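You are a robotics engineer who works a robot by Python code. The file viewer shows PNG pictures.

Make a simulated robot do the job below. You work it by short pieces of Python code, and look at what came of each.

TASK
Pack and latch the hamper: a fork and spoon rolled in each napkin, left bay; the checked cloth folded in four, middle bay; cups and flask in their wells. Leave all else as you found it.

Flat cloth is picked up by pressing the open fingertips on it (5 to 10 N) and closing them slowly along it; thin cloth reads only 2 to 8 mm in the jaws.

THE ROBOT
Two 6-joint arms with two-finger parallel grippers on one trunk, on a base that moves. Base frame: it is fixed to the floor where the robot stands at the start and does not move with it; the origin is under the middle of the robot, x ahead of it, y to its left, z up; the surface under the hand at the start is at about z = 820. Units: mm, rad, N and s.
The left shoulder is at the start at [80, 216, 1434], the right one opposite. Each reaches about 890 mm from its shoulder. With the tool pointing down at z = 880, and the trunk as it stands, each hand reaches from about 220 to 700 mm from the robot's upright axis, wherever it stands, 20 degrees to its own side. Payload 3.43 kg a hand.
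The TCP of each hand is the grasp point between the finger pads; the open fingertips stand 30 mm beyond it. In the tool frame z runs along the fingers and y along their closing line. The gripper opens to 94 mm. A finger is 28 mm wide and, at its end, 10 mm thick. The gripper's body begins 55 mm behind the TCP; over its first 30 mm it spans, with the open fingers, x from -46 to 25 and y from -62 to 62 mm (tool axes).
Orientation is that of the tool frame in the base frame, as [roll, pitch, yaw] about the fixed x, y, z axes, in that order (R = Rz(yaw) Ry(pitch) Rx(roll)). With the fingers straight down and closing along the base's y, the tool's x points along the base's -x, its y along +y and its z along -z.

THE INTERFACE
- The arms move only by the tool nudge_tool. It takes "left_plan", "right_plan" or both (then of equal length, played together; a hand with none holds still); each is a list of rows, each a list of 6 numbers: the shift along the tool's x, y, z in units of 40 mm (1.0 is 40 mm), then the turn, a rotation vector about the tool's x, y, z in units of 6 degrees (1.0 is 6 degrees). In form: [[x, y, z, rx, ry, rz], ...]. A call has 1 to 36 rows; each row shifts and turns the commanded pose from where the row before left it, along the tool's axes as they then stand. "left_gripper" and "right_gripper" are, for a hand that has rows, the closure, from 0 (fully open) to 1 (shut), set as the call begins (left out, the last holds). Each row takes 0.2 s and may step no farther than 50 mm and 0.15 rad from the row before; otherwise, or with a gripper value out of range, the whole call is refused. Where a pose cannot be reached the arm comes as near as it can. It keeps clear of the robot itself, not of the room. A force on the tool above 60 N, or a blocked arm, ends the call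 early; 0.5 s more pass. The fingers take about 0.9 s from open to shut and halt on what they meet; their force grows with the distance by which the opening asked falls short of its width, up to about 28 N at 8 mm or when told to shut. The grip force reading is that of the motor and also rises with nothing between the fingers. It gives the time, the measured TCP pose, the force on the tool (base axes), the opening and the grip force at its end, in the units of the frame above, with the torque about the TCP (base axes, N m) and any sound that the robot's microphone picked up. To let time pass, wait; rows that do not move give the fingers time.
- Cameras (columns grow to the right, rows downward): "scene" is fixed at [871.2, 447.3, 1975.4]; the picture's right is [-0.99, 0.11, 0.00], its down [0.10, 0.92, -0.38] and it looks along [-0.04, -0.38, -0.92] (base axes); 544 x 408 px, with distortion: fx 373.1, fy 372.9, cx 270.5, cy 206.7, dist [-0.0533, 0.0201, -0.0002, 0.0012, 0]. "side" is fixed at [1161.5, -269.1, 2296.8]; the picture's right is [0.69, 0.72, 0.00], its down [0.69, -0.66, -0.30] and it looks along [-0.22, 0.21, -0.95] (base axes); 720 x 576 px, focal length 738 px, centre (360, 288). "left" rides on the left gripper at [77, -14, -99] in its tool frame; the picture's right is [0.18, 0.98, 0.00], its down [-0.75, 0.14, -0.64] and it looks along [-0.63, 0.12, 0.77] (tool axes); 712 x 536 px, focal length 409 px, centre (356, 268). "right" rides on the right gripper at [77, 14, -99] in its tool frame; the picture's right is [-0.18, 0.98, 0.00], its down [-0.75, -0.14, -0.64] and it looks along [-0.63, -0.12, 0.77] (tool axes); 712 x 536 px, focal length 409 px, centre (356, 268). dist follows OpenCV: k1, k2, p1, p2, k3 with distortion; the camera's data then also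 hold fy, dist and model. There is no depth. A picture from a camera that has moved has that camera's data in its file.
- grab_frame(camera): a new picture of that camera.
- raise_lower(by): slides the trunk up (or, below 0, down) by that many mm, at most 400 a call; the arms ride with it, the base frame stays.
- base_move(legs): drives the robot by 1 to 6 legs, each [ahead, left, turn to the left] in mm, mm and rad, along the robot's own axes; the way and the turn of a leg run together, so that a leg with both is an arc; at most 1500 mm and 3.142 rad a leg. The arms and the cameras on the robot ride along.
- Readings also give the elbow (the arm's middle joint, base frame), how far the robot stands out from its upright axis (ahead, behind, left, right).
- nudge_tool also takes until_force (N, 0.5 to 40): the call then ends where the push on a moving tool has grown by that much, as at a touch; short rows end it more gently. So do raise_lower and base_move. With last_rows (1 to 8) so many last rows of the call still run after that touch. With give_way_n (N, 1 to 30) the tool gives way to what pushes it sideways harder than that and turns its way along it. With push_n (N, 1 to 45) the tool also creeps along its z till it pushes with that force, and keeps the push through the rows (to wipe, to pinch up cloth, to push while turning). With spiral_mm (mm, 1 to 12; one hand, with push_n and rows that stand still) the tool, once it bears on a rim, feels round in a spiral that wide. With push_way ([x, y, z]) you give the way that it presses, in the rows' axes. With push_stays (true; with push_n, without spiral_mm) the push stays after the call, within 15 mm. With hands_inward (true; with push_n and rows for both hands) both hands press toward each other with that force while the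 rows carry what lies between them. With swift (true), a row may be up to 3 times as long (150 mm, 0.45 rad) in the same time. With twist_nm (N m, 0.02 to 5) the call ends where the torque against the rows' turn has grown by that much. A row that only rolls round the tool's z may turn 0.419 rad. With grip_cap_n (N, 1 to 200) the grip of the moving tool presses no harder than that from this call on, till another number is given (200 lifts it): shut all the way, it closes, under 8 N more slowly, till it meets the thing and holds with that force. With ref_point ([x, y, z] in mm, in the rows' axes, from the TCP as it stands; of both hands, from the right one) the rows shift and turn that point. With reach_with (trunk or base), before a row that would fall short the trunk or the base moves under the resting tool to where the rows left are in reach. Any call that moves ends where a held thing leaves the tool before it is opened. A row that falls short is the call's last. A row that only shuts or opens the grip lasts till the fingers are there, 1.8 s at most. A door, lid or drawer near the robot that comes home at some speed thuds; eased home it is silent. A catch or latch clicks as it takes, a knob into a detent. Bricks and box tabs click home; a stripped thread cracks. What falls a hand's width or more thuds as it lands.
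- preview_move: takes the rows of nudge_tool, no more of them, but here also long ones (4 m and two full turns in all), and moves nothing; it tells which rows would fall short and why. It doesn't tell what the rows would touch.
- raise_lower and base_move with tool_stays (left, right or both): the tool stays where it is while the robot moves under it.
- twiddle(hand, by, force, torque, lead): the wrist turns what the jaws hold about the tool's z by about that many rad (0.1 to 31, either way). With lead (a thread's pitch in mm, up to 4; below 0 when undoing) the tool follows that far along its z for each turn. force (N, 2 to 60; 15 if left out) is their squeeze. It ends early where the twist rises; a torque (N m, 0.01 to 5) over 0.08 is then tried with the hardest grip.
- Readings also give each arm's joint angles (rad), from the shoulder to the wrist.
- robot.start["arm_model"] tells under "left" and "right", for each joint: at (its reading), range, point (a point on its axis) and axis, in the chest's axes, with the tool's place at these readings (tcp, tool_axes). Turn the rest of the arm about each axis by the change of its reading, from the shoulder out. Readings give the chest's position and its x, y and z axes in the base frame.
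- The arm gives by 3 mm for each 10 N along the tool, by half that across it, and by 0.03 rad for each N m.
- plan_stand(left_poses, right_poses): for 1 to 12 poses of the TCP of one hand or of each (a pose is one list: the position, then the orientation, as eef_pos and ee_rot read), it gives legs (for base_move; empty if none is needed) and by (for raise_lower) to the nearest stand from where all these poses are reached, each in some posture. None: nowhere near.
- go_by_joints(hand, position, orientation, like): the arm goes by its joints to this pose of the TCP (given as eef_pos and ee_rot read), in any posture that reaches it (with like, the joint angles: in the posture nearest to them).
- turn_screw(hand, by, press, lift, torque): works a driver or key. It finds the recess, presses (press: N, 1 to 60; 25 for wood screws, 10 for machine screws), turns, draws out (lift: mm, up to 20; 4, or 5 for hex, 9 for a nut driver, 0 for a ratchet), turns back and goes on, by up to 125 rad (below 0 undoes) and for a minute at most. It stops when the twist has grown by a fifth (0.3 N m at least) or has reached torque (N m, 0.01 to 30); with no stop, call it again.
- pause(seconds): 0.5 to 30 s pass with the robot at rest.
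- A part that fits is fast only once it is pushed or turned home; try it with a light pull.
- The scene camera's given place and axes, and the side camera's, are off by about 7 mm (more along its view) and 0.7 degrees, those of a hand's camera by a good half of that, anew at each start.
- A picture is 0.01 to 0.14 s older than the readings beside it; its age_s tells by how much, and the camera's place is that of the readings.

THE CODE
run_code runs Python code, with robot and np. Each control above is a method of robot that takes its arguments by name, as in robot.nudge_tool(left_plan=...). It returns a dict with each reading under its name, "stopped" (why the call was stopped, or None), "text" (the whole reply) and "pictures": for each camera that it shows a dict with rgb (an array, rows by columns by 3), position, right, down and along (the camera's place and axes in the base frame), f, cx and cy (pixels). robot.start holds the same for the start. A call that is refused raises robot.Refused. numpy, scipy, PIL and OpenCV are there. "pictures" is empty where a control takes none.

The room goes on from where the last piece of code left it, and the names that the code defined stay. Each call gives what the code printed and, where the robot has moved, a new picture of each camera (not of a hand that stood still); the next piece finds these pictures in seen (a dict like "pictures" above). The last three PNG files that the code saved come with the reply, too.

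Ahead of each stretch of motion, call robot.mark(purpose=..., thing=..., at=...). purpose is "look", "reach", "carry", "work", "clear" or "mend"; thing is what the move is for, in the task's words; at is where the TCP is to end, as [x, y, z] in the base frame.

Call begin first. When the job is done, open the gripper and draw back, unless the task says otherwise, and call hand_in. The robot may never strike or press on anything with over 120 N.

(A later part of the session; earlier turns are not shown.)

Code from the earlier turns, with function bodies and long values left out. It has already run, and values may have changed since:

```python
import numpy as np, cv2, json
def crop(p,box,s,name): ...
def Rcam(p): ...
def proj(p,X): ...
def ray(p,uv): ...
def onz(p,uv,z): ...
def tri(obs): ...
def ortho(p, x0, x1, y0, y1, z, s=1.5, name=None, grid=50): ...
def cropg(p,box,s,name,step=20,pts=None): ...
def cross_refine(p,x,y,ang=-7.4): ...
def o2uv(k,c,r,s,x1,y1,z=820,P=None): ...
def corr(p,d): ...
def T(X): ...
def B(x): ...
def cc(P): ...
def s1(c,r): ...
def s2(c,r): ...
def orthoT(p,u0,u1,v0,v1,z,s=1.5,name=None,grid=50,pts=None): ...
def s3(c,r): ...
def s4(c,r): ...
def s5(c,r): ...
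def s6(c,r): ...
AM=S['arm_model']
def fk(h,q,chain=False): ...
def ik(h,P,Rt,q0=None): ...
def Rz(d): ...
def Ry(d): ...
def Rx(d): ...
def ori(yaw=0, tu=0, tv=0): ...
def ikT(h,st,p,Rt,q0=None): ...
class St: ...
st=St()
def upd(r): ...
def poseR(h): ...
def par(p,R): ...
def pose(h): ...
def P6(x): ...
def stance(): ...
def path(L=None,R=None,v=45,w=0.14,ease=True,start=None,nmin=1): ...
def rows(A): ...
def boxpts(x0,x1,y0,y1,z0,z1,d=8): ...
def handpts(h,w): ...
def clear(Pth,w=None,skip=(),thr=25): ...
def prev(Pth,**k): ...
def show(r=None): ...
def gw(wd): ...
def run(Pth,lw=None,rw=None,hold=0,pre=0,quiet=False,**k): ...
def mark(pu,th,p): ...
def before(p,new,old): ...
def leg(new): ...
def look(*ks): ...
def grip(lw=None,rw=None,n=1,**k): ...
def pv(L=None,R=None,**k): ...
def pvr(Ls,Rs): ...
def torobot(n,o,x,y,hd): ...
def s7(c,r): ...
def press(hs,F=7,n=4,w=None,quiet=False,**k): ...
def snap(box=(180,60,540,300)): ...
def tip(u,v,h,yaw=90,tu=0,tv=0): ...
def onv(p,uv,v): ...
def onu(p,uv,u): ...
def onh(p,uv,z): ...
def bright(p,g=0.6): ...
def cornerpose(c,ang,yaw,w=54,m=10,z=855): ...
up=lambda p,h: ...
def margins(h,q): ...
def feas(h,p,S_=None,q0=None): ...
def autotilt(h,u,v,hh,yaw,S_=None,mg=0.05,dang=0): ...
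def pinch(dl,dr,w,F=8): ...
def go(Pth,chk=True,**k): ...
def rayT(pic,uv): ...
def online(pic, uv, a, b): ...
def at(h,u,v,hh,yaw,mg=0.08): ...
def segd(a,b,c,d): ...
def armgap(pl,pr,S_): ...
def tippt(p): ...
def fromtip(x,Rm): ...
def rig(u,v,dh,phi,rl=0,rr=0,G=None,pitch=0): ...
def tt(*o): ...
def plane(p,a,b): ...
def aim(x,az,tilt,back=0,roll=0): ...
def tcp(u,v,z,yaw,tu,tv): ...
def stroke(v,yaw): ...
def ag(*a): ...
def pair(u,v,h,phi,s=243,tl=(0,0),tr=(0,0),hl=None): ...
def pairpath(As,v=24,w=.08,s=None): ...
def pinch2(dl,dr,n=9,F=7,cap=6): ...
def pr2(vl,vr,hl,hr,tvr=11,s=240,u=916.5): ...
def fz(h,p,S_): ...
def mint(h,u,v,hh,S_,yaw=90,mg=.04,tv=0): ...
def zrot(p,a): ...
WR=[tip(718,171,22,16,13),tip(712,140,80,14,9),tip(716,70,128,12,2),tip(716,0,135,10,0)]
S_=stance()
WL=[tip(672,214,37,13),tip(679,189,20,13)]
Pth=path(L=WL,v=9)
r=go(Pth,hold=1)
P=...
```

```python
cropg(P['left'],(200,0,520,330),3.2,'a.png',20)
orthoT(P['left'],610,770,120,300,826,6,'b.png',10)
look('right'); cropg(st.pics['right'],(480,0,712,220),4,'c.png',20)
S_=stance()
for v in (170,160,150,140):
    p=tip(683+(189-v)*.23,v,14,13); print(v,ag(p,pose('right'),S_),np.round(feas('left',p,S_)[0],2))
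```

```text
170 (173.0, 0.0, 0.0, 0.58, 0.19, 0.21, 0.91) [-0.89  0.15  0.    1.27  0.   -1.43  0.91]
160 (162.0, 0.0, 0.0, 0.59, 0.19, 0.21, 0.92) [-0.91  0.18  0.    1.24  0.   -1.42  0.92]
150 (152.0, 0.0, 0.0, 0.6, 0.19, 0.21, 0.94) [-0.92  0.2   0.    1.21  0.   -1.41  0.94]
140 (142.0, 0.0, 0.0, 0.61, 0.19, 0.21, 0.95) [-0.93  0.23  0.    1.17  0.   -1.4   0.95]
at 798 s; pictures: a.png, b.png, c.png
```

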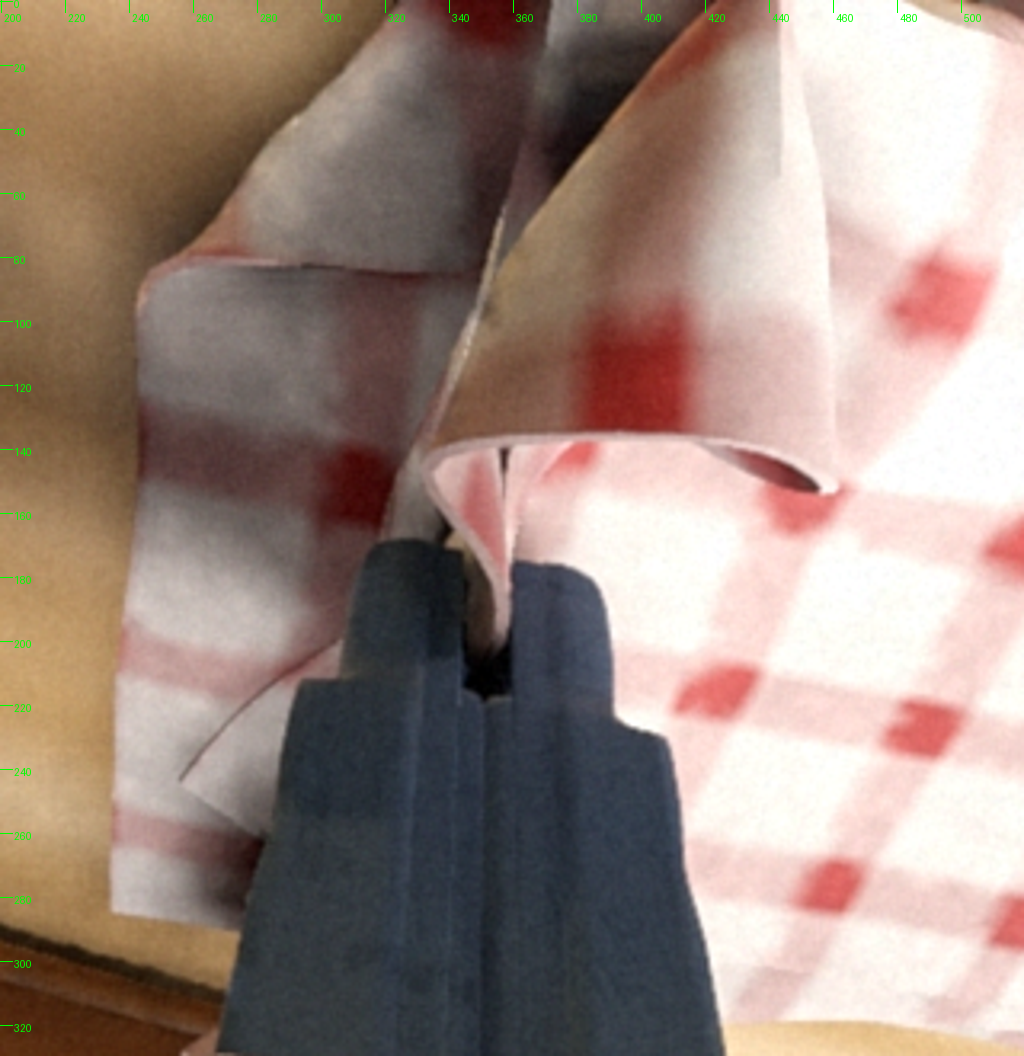

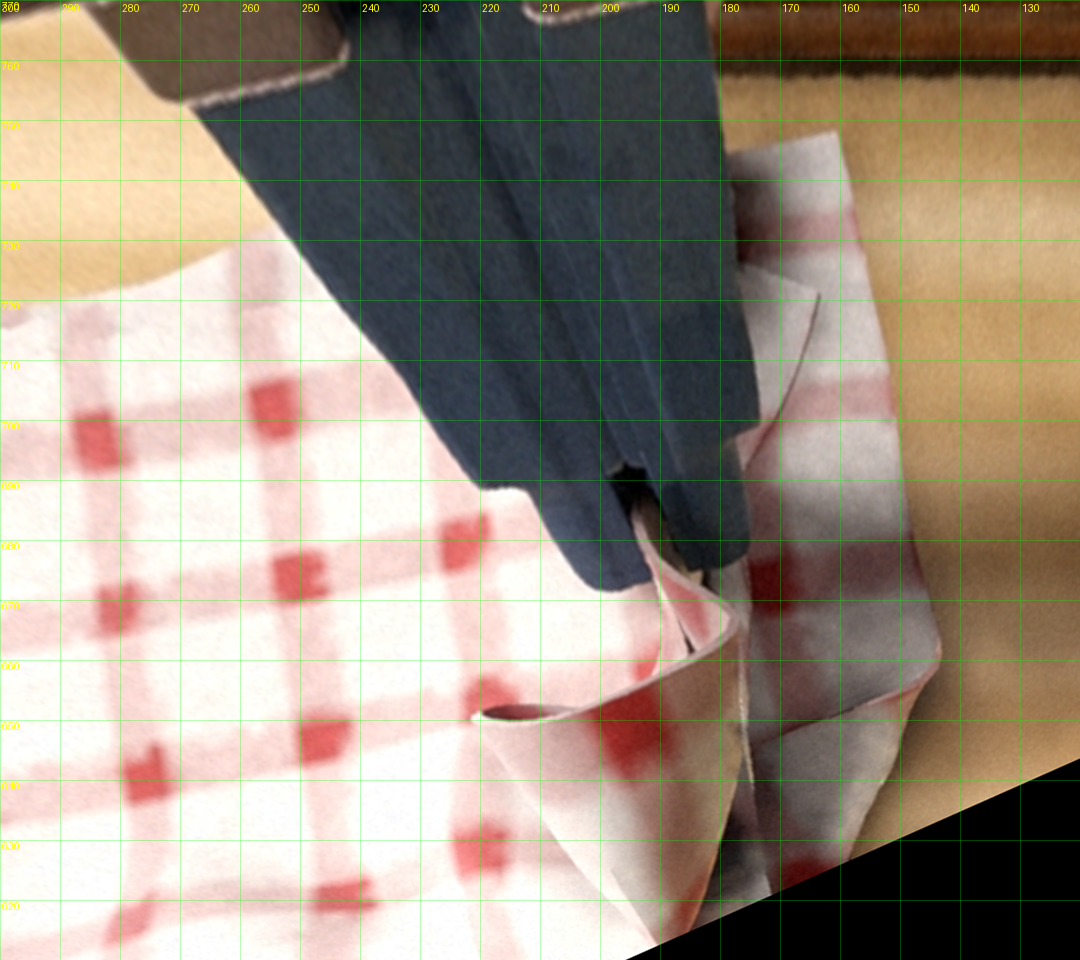

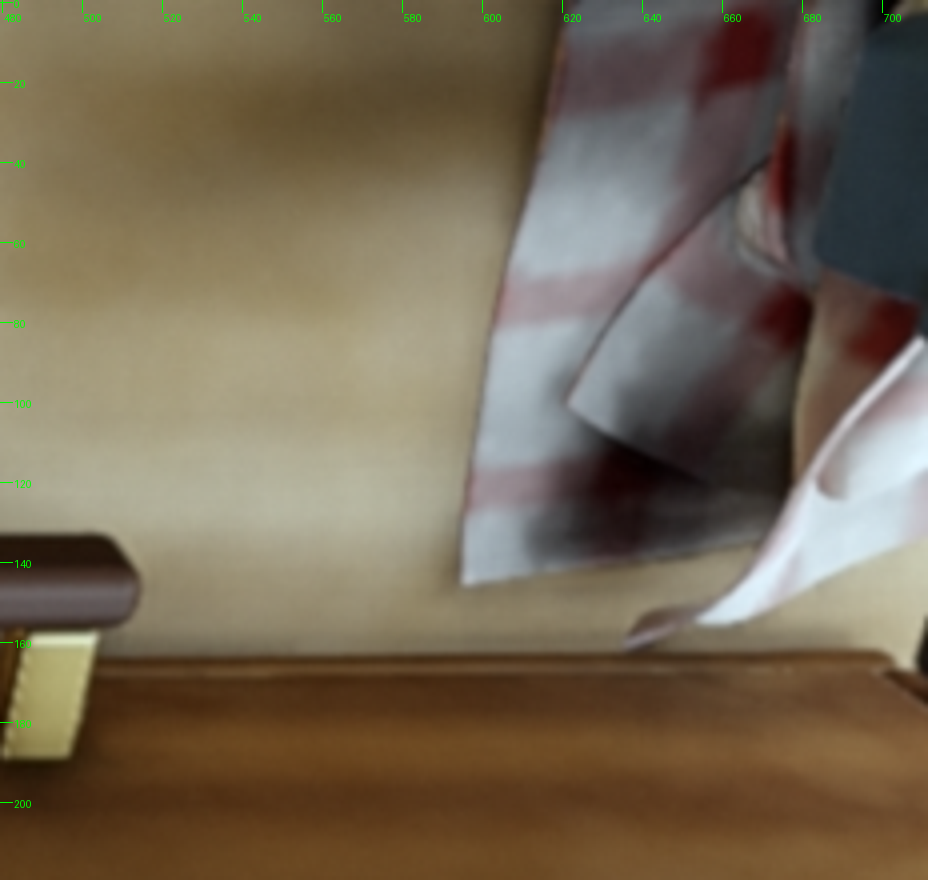

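```python
Pth=path(L=[tip(680,177,18,13)],v=6)
r=go(Pth,quiet=True)
if r:
    mark('clear','checked cloth, second fold',pose('left'))
    r=grip(lw=44,n=3)
    P=look(); cropg(P['left'],(150,0,560,340),2.8,'a.png',20); cropg(P['side'],(300,150,430,280),7,'b.png')
```

```text
left [679.9 176.8 868.8  13.4   0.   -0. ] w 43.9 g 0.0 F [-0.4 -2.1  0.9] q [-0.89  0.12  1.33  0.   -1.45  0.92]
right [716.4  -0.5 984.8  10.1   0.3  -0.2] w 0.0 g 22.3 F [-1.1  4.1  0.8] q [ 0.21 -0.28  2.11 -0.   -1.82 -0.18]
stance [ 342.4  195.1   12.  1504. ] stopped None []
at 801 s; pictures: scene, left, side, a.png, b.png
```

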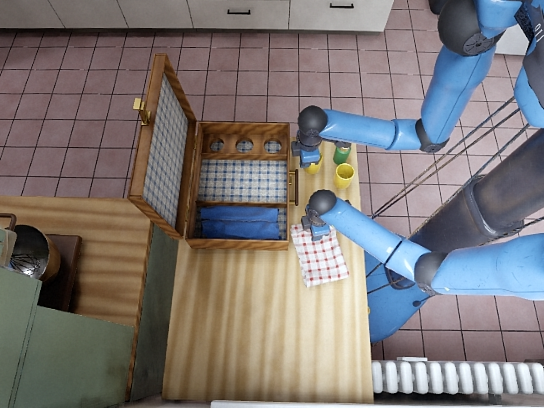

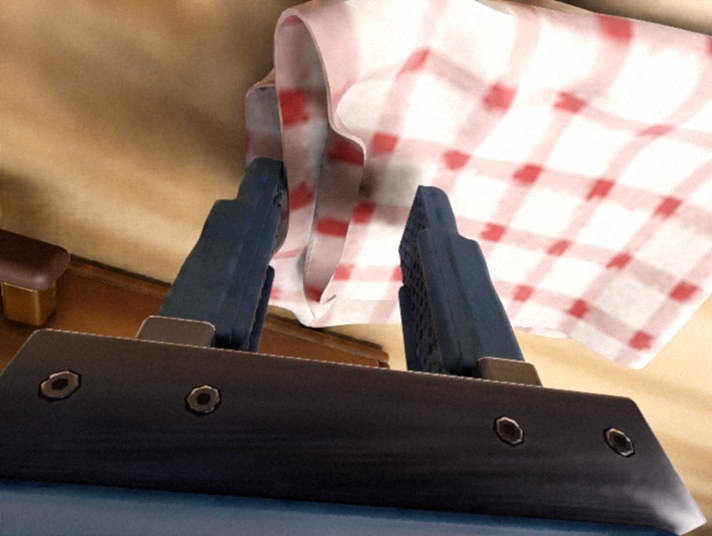

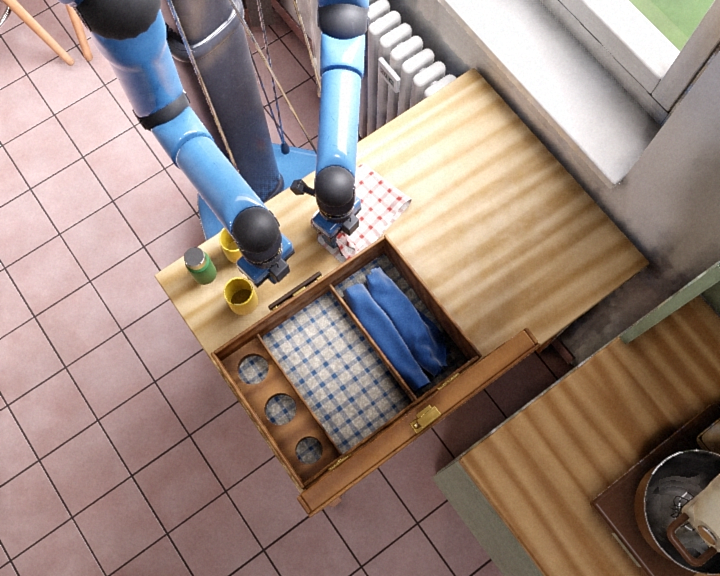

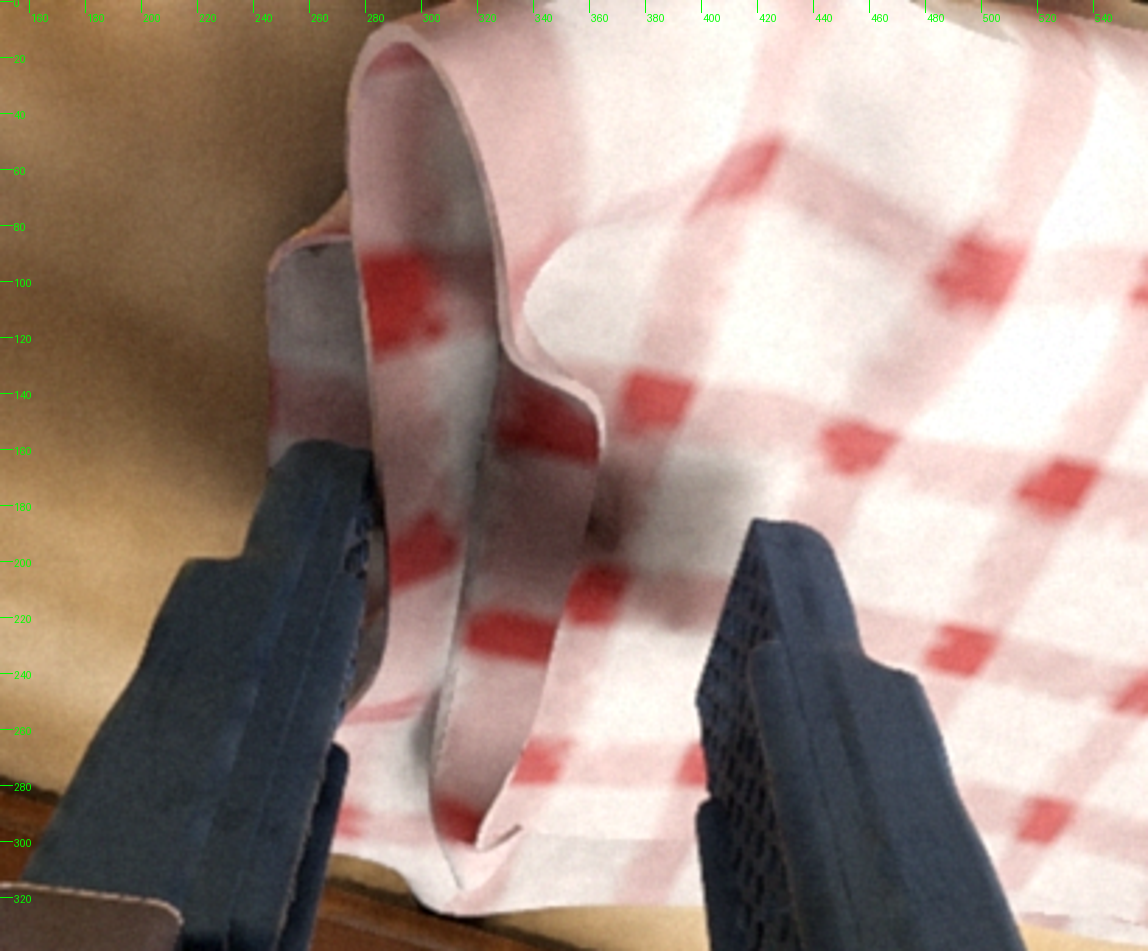

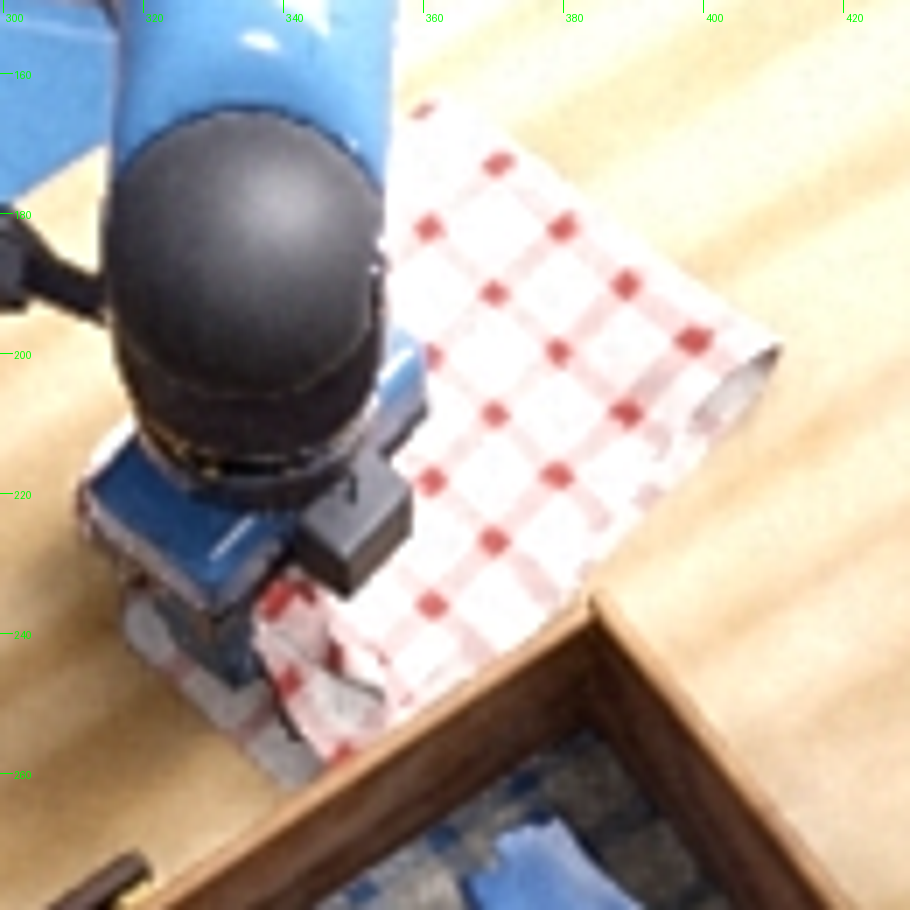

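```python
print(np.round(np.array(AM['left']['range']),2).tolist())
def best(h,u,v,hh,yaw,S,tus=range(0,41,5),tvs=range(0,-41,-5),mg=.06):
    o=[]
    for tu in tus:
        for tv in tvs:
            q,e,_=feas(h,tip(u,v,hh,yaw,tu,tv),S)
            if e<.5 and margins(h,q).min()>mg: o.append((tu,tv,round(q[0],2),round(q[-1],2))); break
    return o
print(best('left',670,190,275,30,(342.5,195.3,12,1504)))
for hd in (0,-6,-12):
  for ch in (1504,):
    S1=(342.5,195.3,hd,ch); print('heading',hd,ch)
    for a in [(780,60,275,90),(900,10,275,90),(1030,2,200,90),(960,2,100,90),(885,2,20,90),(850,2,25,90)]:
        print('  ',a,[x[:2] for x in best('left',*a,S1)],best('left',*a,S1)[-1:])
```

```text
[[-1.87, 1.87], [-1.15, 2.16], [0.0, 0.0], [0.03, 2.57], [-2.86, 2.86], [-2.01, 2.01], [-3.0, 3.0]]
[(0, -30, np.float64(-0.58), np.float64(1.16)), (5, -25, np.float64(-0.66), np.float64(1.15)), (10, -20, np.float64(-0.75), np.float64(1.14)), (15, -15, np.float64(-0.84), np.float64(1.15)), (20, -5, np.float64(-0.99), np.float64(1.19)), (25, 0, np.float64(-1.08), np.float64(1.22)), (30, 0, np.float64(-1.13), np.float64(1.25)), (35, 0, np.float64(-1.18), np.float64(1.29)), (40, 0, np.float64(-1.23), np.float64(1.34))]
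heading 0 1504
   (780, 60, 275, 90) [(0, -20), (5, -15), (10, -10), (15, -5), (20, 0), (25, 0), (30, 0), (35, 0), (40, 0)] [(40, 0, np.float64(-1.04), np.float64(2.43))]
   (900, 10, 275, 90) [(0, 0), (5, 0), (10, 0), (15, 0), (20, 0), (25, 0), (30, 0), (35, 0), (40, 0)] [(40, 0, np.float64(-0.89), np.float64(2.4))]
   (1030, 2, 200, 90) [(20, -20), (25, -15), (30, -10), (35, -5), (40, 0)] [(40, 0, np.float64(-0.73), np.float64(2.65))]
   (960, 2, 100, 90) [(20, -20), (25, -10), (30, -10), (35, -5), (40, -5)] [(40, -5, np.float64(-0.79), np.float64(2.76))]
   (885, 2, 20, 90) [(20, -20), (25, -15), (30, -15), (35, -15), (40, -15)] [(40, -15, np.float64(-0.83), np.float64(2.91))]
   (850, 2, 25, 90) [(5, -20), (10, -15), (15, -10), (20, -5), (25, -5), (30, -5), (35, -5), (40, -10)] [(40, -10, np.float64(-0.92), np.float64(2.91))]
heading -6 1504
   (780, 60, 275, 90) [(0, -20), (5, -15), (10, -15), (15, -5), (20, 0), (25, 0), (30, 0), (35, 0), (40, 0)] [(40, 0, np.float64(-0.97), np.float64(2.45))]
   (900, 10, 275, 90) [(0, 0), (5, 0), (10, 0), (15, 0), (20, 0), (25, 0), (30, 0), (35, 0), (40, 0)] [(40, 0, np.float64(-0.8), np.float64(2.4))]
   (1030, 2, 200, 90) [(10, -25), (15, -15), (20, -5), (25, -5), (30, 0), (35, 0), (40, 0)] [(40, 0, np.float64(-0.64), np.float64(2.5))]
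   (960, 2, 100, 90) [(10, -20), (15, -10), (20, -5), (25, -5), (30, 0), (35, 0), (40, 0)] [(40, 0, np.float64(-0.73), np.float64(2.77))]
   (885, 2, 20, 90) [(10, -20), (15, -10), (20, -10), (25, -5), (30, -5), (35, -5), (40, -10)] [(40, -10, np.float64(-0.78), np.float64(2.91))]
   (850, 2, 25, 90) [(0, -15), (5, -10), (10, -5), (15, 0), (20, 0), (25, 0), (30, 0), (35, 0), (40, -10)] [(40, -10, np.float64(-0.84), np.float64(2.88))]
heading -12 1504
   (780, 60, 275, 90) [(0, -25), (5, -20), (10, -15), (15, -10), (20, -5), (25, 0), (30, 0), (35, 0), (40, 0)] [(40, 0, np.float64(-0.9), np.float64(2.47))]
   (900, 10, 275, 90) [(0, 0), (5, 0), (10, 0), (15, 0), (20, 0), (25, 0), (30, 0), (35, 0), (40, 0)] [(40, 0, np.float64(-0.72), np.float64(2.39))]
   (1030, 2, 200, 90) [(0, -35), (5, -20), (10, -10), (15, -5), (20, 0), (25, 0), (30, 0), (35, 0), (40, 0)] [(40, 0, np.float64(-0.54), np.float64(2.46))]
   (960, 2, 100, 90) [(0, -25), (5, -15), (10, -5), (15, 0), (20, 0), (25, 0), (30, 0), (35, 0), (40, 0)] [(40, 0, np.float64(-0.64), np.float64(2.7))]
   (885, 2, 20, 90) [(0, -20), (5, -10), (10, -5), (15, -5), (20, 0), (25, 0), (30, 0), (35, 0), (40, -10)] [(40, -10, np.float64(-0.7), np.float64(2.85))]
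   (850, 2, 25, 90) [(0, -5), (5, 0), (10, 0), (15, 0), (20, 0), (25, 0), (30, 0), (35, 0), (40, -5)] [(40, -5, np.float64(-0.79), np.float64(2.93))]
at 801 s; pictures: none, as the robot has not moved
```

```python
S_=stance()
WL=[tip(679,178,52,13),tip(665,250,105,12),tip(635,360,125,10),tip(610,460,125,10)]
WR=[tip(715,3,135,10),tip(708,45,130,11),tip(692,125,105,13),tip(681,163,66,14)]
Pth=path(L=WL,R=WR,v=35); prev(Pth,w={'right':70})
print([ag(a,b,S_)[0] for a,b in zip(Pth['left'],Pth['right'])])
mark('reach','checked cloth, folded in four',tip(681,165,0,14))
r=go(Pth,rw=68,hold=1)
if r:
    P=look(); orthoT(P['right'],600,770,100,290,830,5.5,'a.png',10); orthoT(P['scene'],540,780,100,400,828,3.6,'b.png',20); cropg(P['side'],(300,150,430,280),7,'c.png')
```

```text
rows 12 | every row is in reach
clear {('left', 'finger', 'table'): (18, 0)}
[181.0, 180.0, 180.0, 190.0, 203.0, 214.0, 221.0, 228.0, 239.0, 256.0, 274.0, 296.0, 305.0]
left [610.1 460.2 977.2   9.9   0.3  -0. ] w 43.9 g 0.1 F [-0.  -2.   0.6] q [-0.04 -0.33  2.12  0.   -1.78  0.01]
right [680.4 162.8 917.   13.9  -0.1  -0.2] w 67.7 g 0.1 F [0.  0.7 1.2] q [-0.44 -0.23  1.86 -0.   -1.63  0.4 ]
stance [ 342.4  195.1   12.  1504. ] stopped None []
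at 804 s; pictures: scene, right, left, side, a.png, b.png, c.png
```

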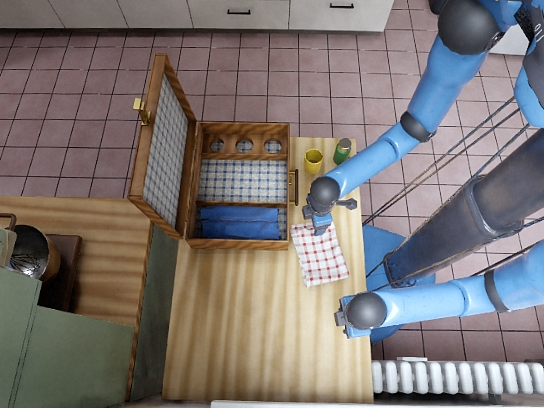

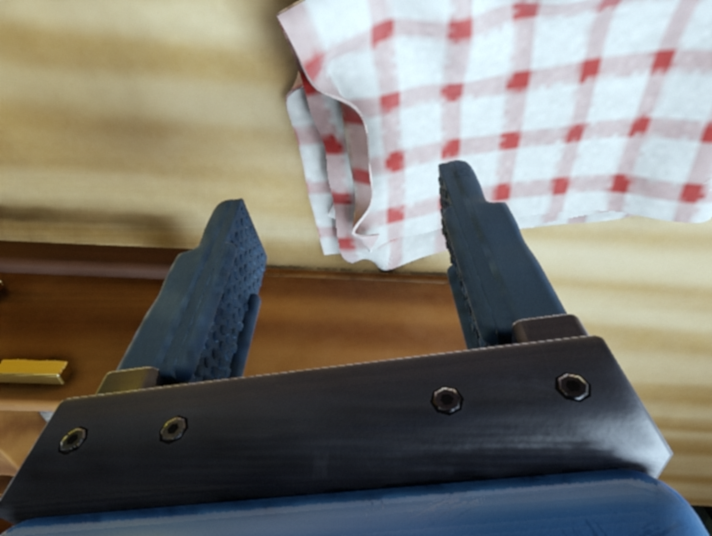

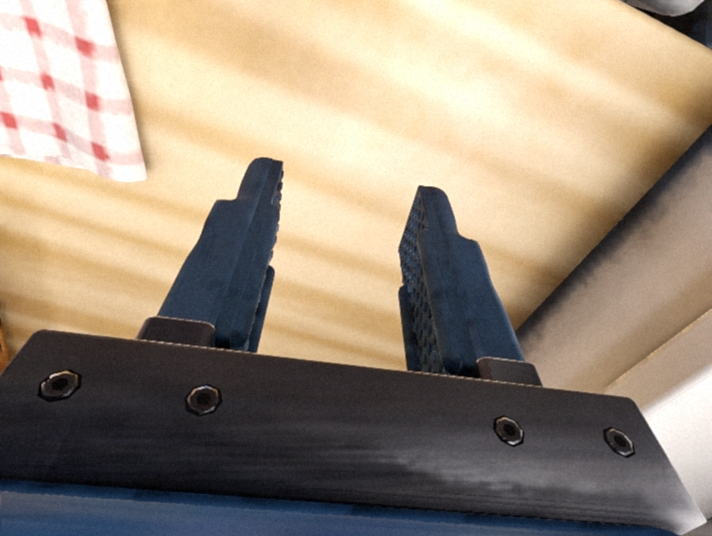

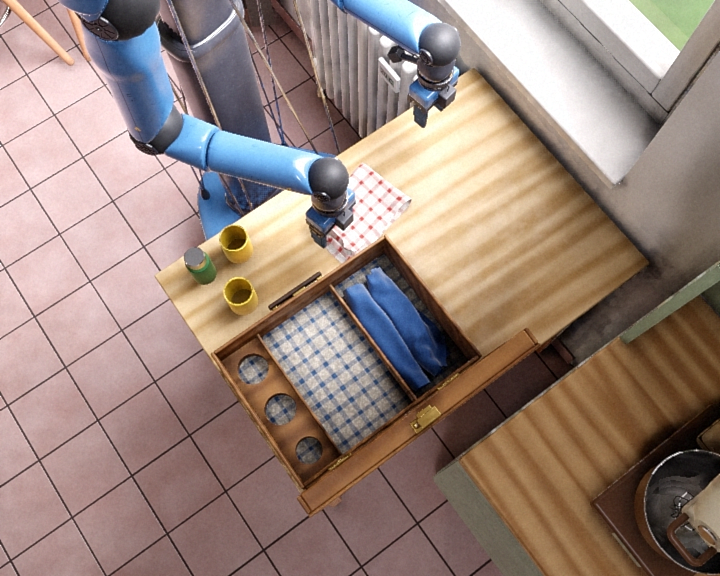

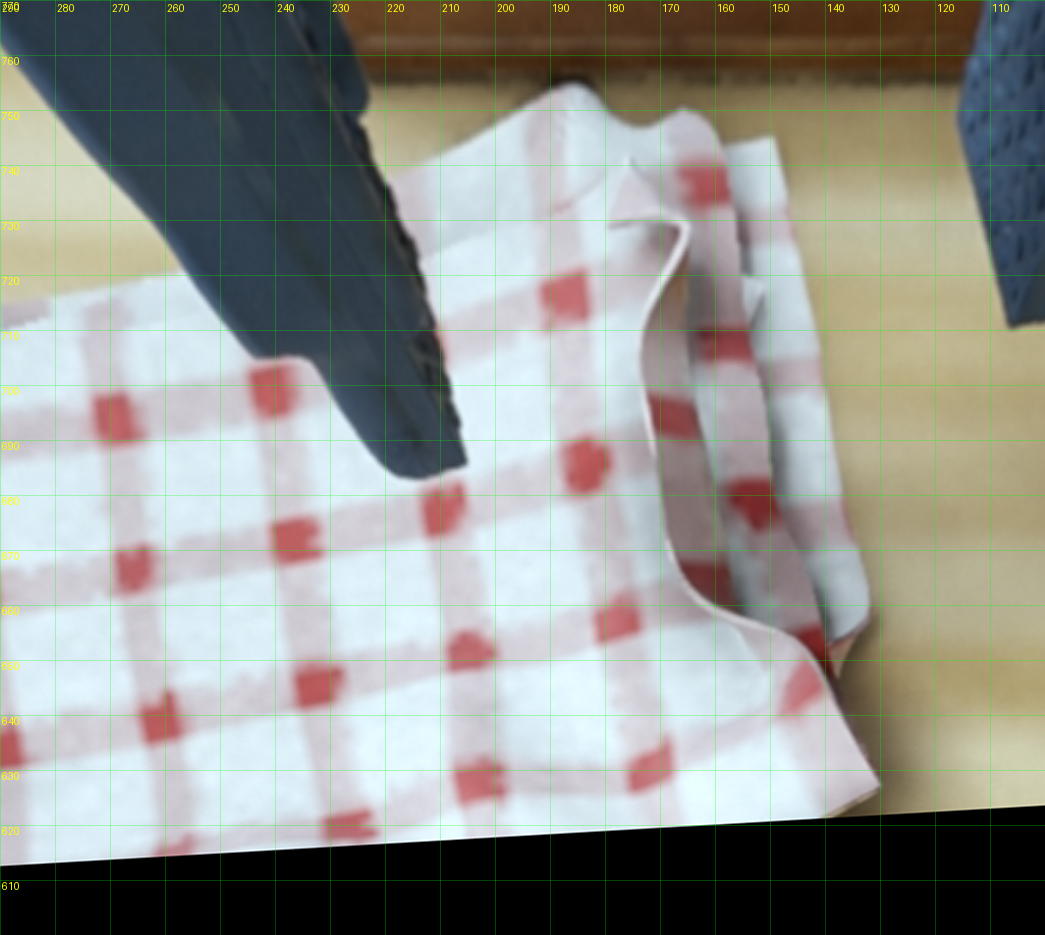

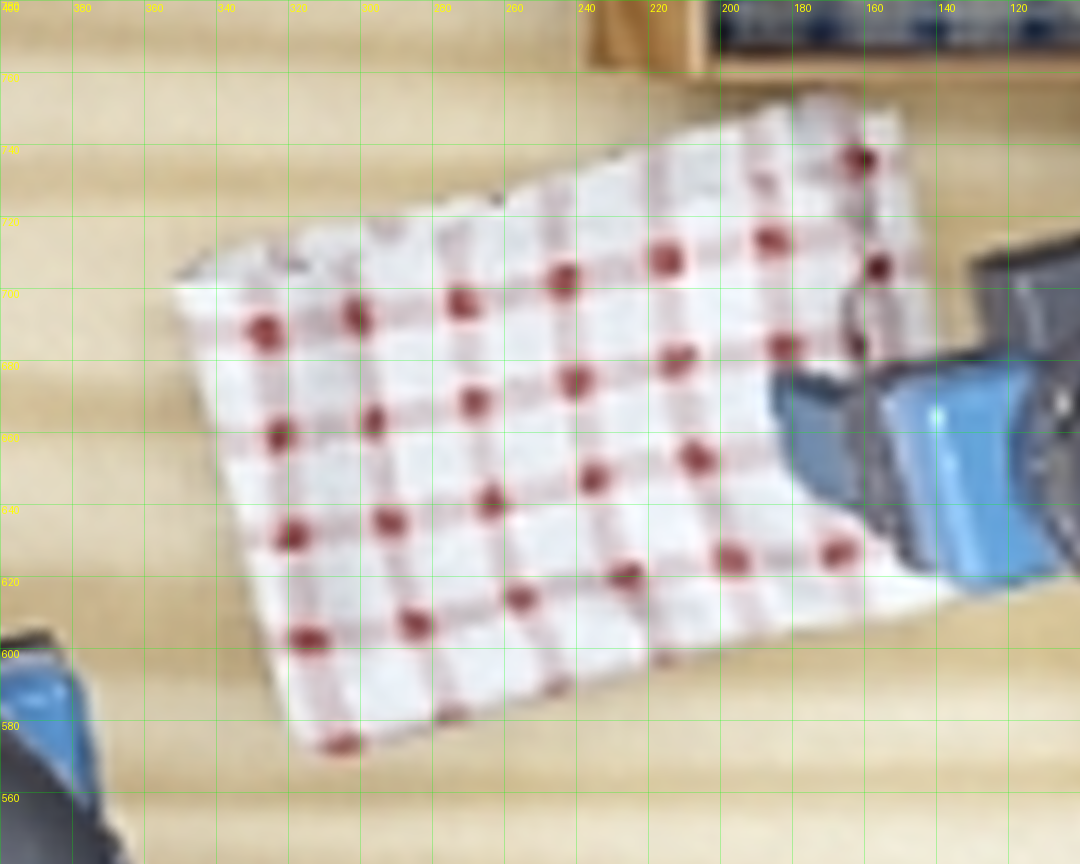

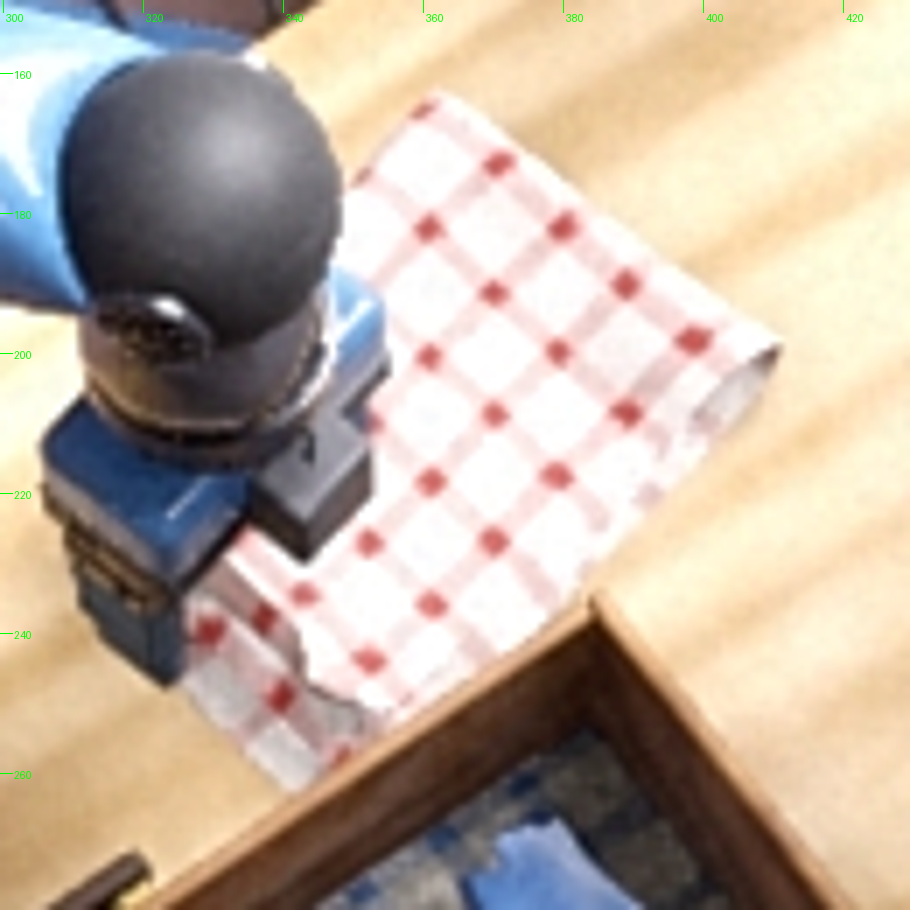

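```python
WR=[tip(679,161,26,13,0,3),tip(679,160.5,5,13,0,3.5)]
Pth=path(R=WR,v=18); print(clear(Pth,w={'right':61},skip=('table',)))
r=go(Pth,rw=61)
if r:
    press(['right'],8,4)
    P=look(); cropg(P['right'],(130,0,560,340),2.6,'a.png',20); cropg(P['side'],(300,170,420,290),7,'b.png')
```

```text
{}
left [610.1 460.3 976.8   9.9   0.3  -0. ] w 43.9 g 0.1 F [-0.  -2.1  0.7] q [-0.04 -0.33  2.12  0.   -1.78  0.01]
right [679.5 158.7 856.1  13.2  -0.3   3.2] w 60.5 g 0.0 F [-0.4  2.1  1.9] q [-0.39 -0.23  1.66  0.05 -1.4   0.36]
stance [ 342.3  195.2   12.  1504. ] stopped None []
left [609.9 460.3 977.    9.9   0.3  -0. ] w 43.9 g 0.1 F [-0.  -2.1  0.7] q [-0.04 -0.33  2.12  0.   -1.78  0.01]
right [679.5 159.2 852.6  13.2  -0.3   3.7] w 60.5 g 0.1 F [-0.9  1.1  8.5] q [-0.39 -0.23  1.65  0.06 -1.39  0.35]
stance [ 341.9  195.3   12.  1504.1] stopped None []
at 806 s; pictures: scene, right, side, a.png, b.png
```

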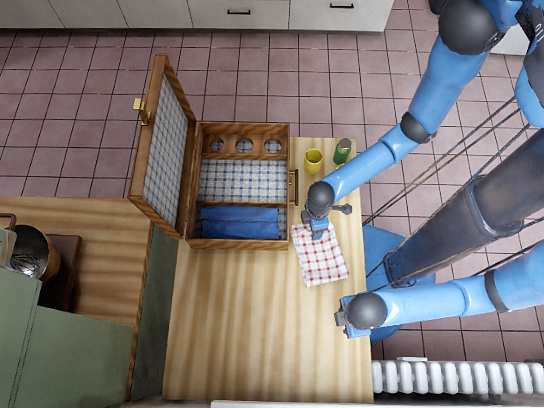

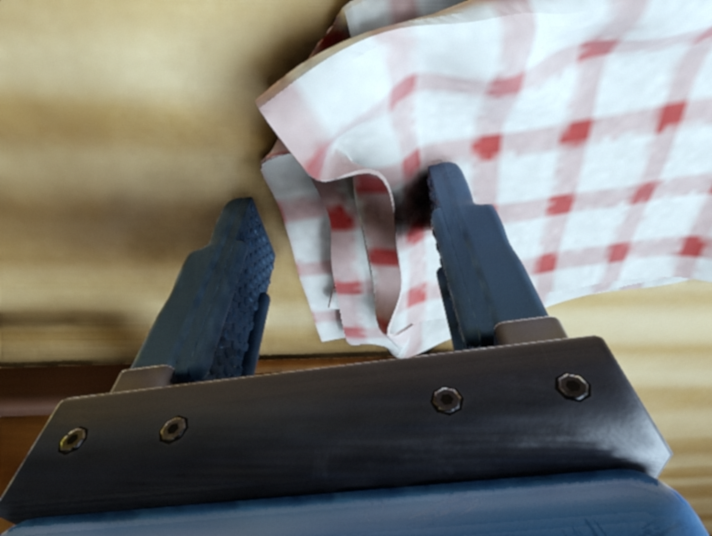

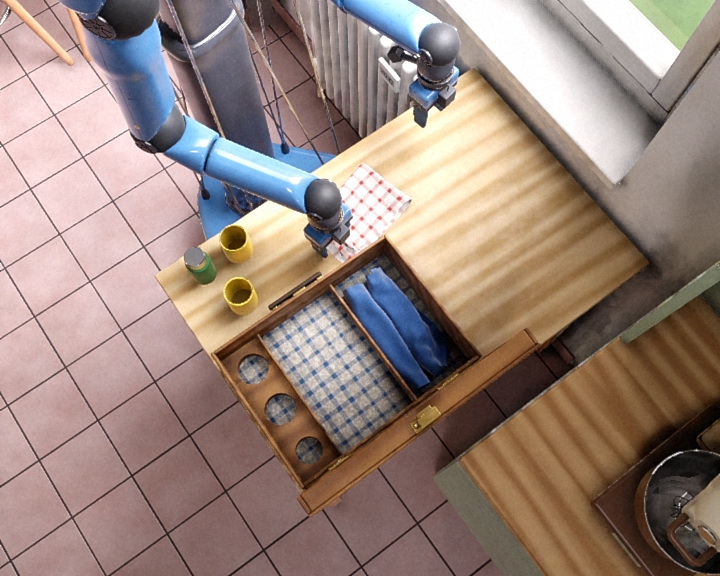

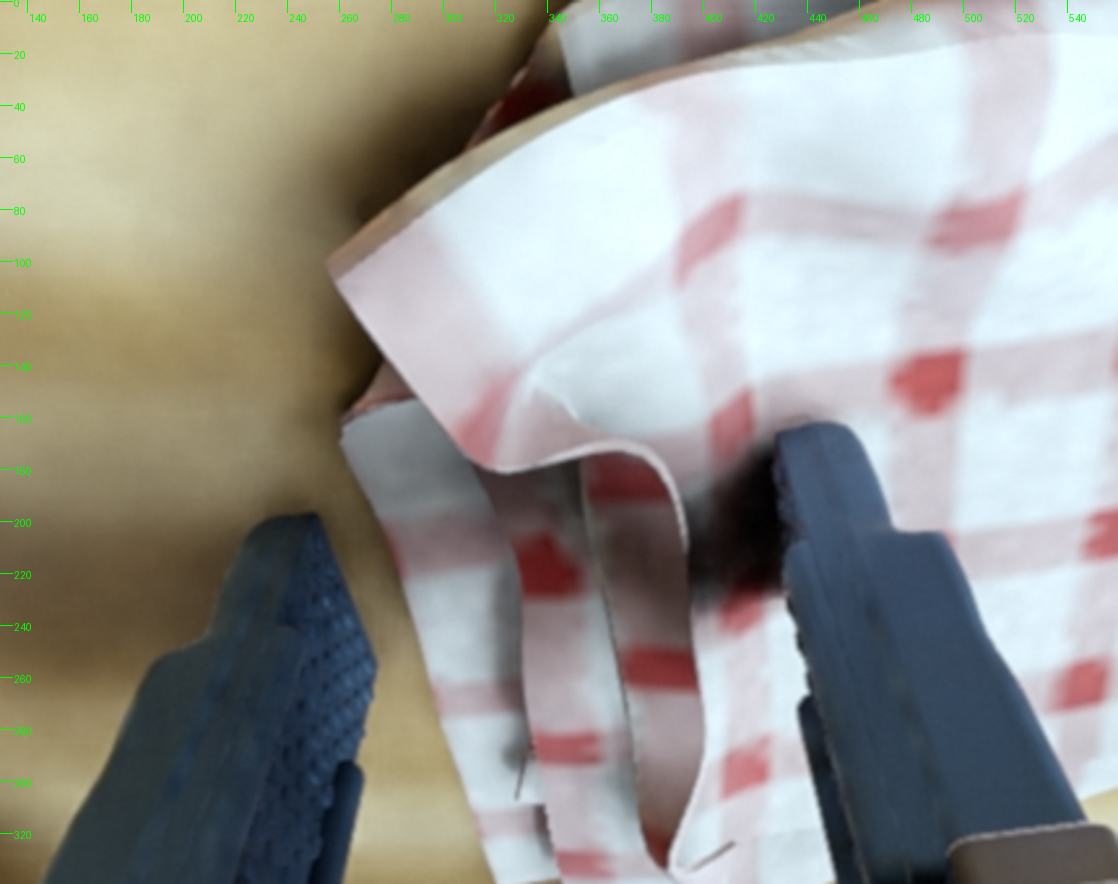

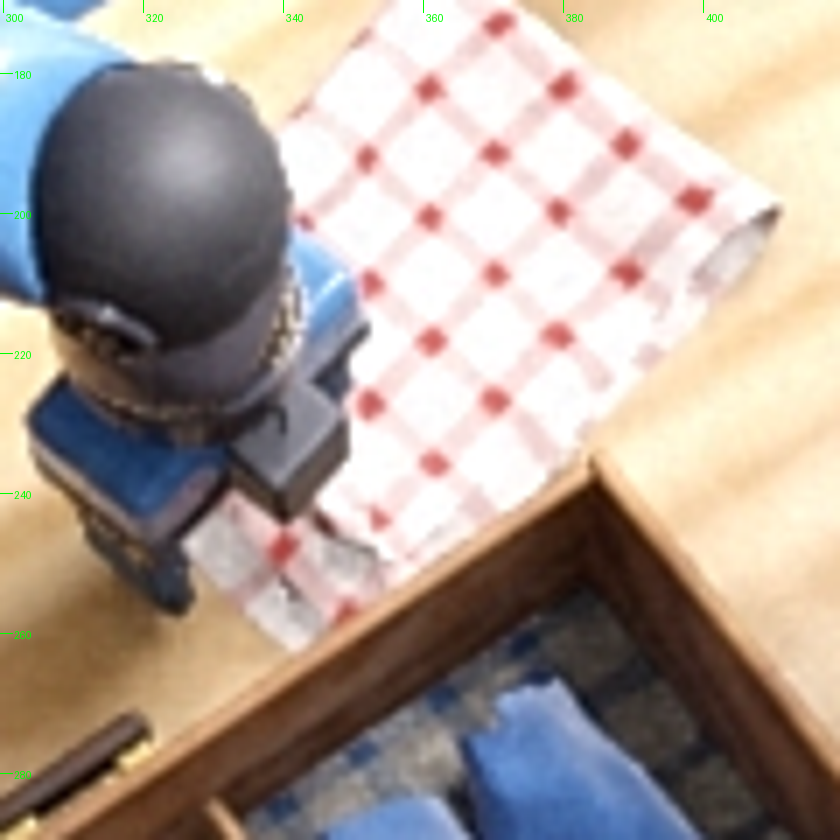

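```python
r=pinch2(None,(-5,22,0),n=13,F=7,cap=7)
P=look(); cropg(P['right'],(130,0,560,340),2.6,'a.png',20); cropg(P['side'],(300,170,420,290),7,'b.png')
```

```text
left [609.7 460.5 976.9  10.    0.3  -0. ] w 43.9 g 0.2 F [-0.1 -2.2  0.7] q [-0.04 -0.33  2.12  0.   -1.78  0.01]
right [674.5 181.5 853.9  13.3  -0.3   3.6] w 14.4 g 4.6 F [-1.4  2.8  5.8] q [-0.47 -0.21  1.63  0.05 -1.39  0.43]
stance [ 341.7  195.4   12.  1504. ] stopped None []
dt 4.0
at 810 s; pictures: scene, right, side, a.png, b.png
```

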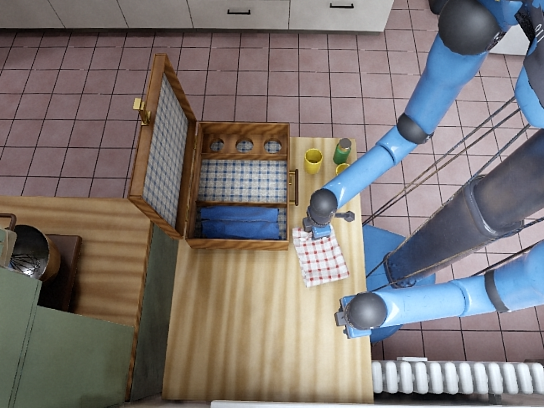

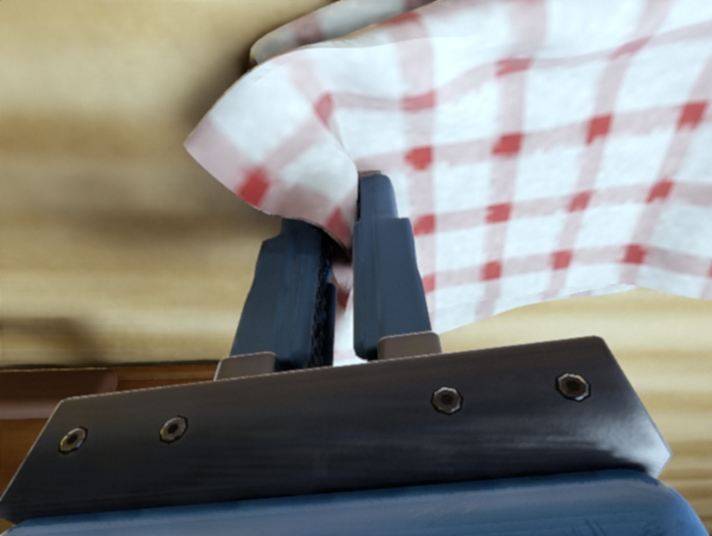

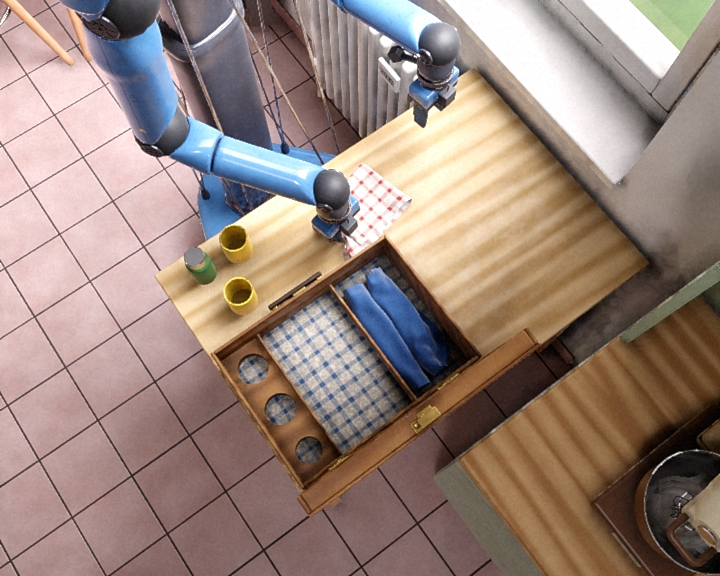

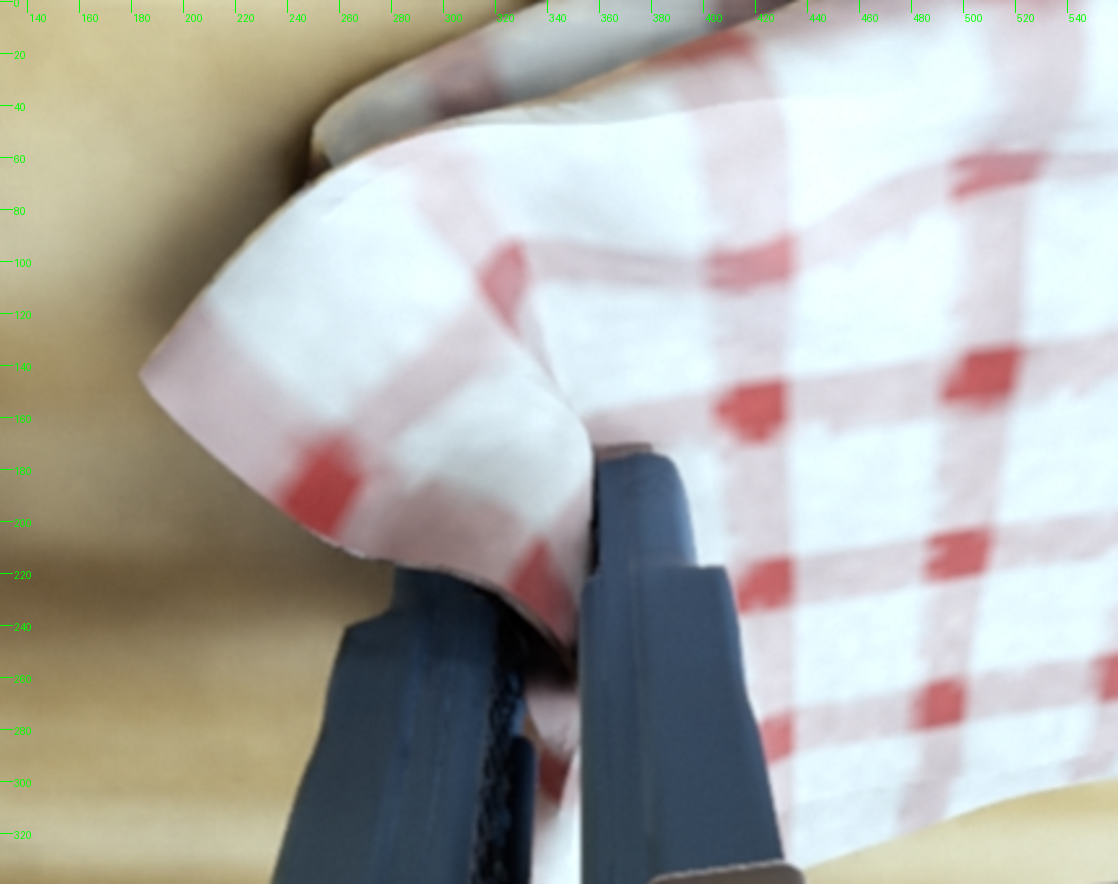

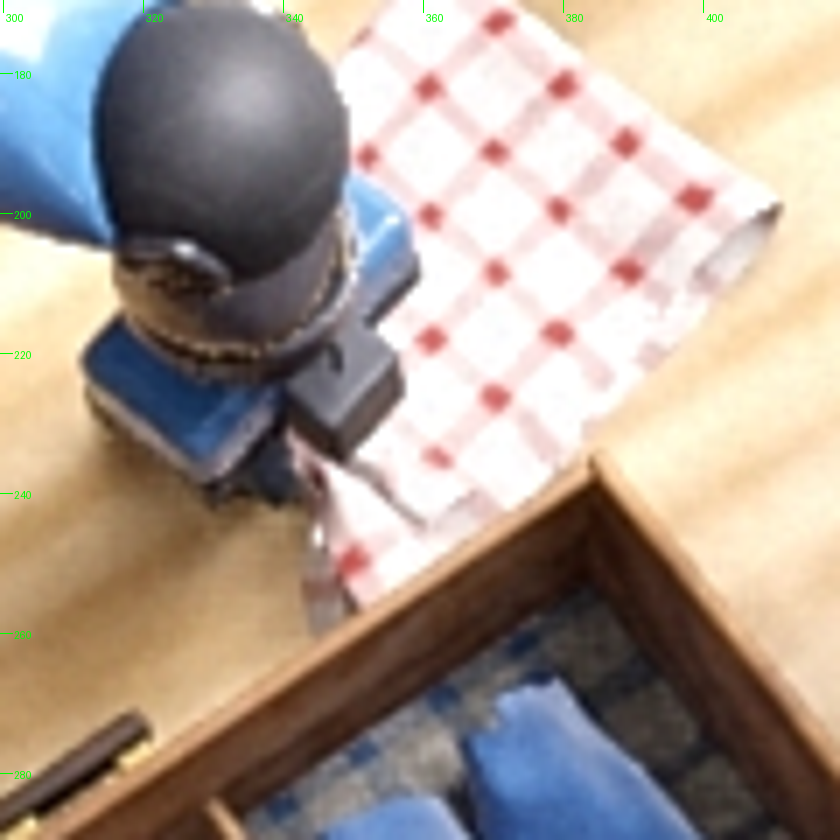

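```python
r=grip(rw=0,n=2,grip_cap_n=200)
S_=stance()
WR=[tip(672,192,20,14,0,3),tip(668,215,80,16,1,3),tip(668,222,140,20,3,4)]
Pth=path(R=WR,v=20); prev(Pth,skip=('table',))
mark('carry','checked cloth',tip(880,2,25,90,22))
r=go(Pth,hold=1)
if r:
    P=look(); cropg(P['side'],(300,140,440,280),7,'b.png'); cropg(P['scene'],(280,190,370,300),9,'a.png')
```

```text
left [609.5 460.4 976.9   9.9   0.4  -0. ] w 43.9 g 0.0 F [-0.  -2.1  0.7] q [-0.04 -0.33  2.12  0.   -1.78  0.01]
right [674.5 181.6 854.2  13.2  -0.2   3.9] w 10.8 g 28.1 F [-2.3  3.3  8.6] q [-0.46 -0.21  1.63  0.06 -1.38  0.43]
stance [ 341.4  195.4   12.  1504. ] stopped None []
rows 9 | every row is in reach
clear {}
left [610.1 460.4 976.9   9.9   0.3  -0. ] w 43.9 g 0.0 F [-0.1 -2.1  0.7] q [-0.04 -0.33  2.12  0.   -1.78  0.01]
right [665.9 219.2 987.7  20.1   3.1   3.6] w 9.4 g 23.6 F [ 0.3  1.8 -2.5] q [-0.62 -0.2   2.04  0.   -1.76  0.48]
stance [ 342.3  195.3   12.  1504. ] stopped None []
at 814 s; pictures: scene, right, side, b.png, a.png
```

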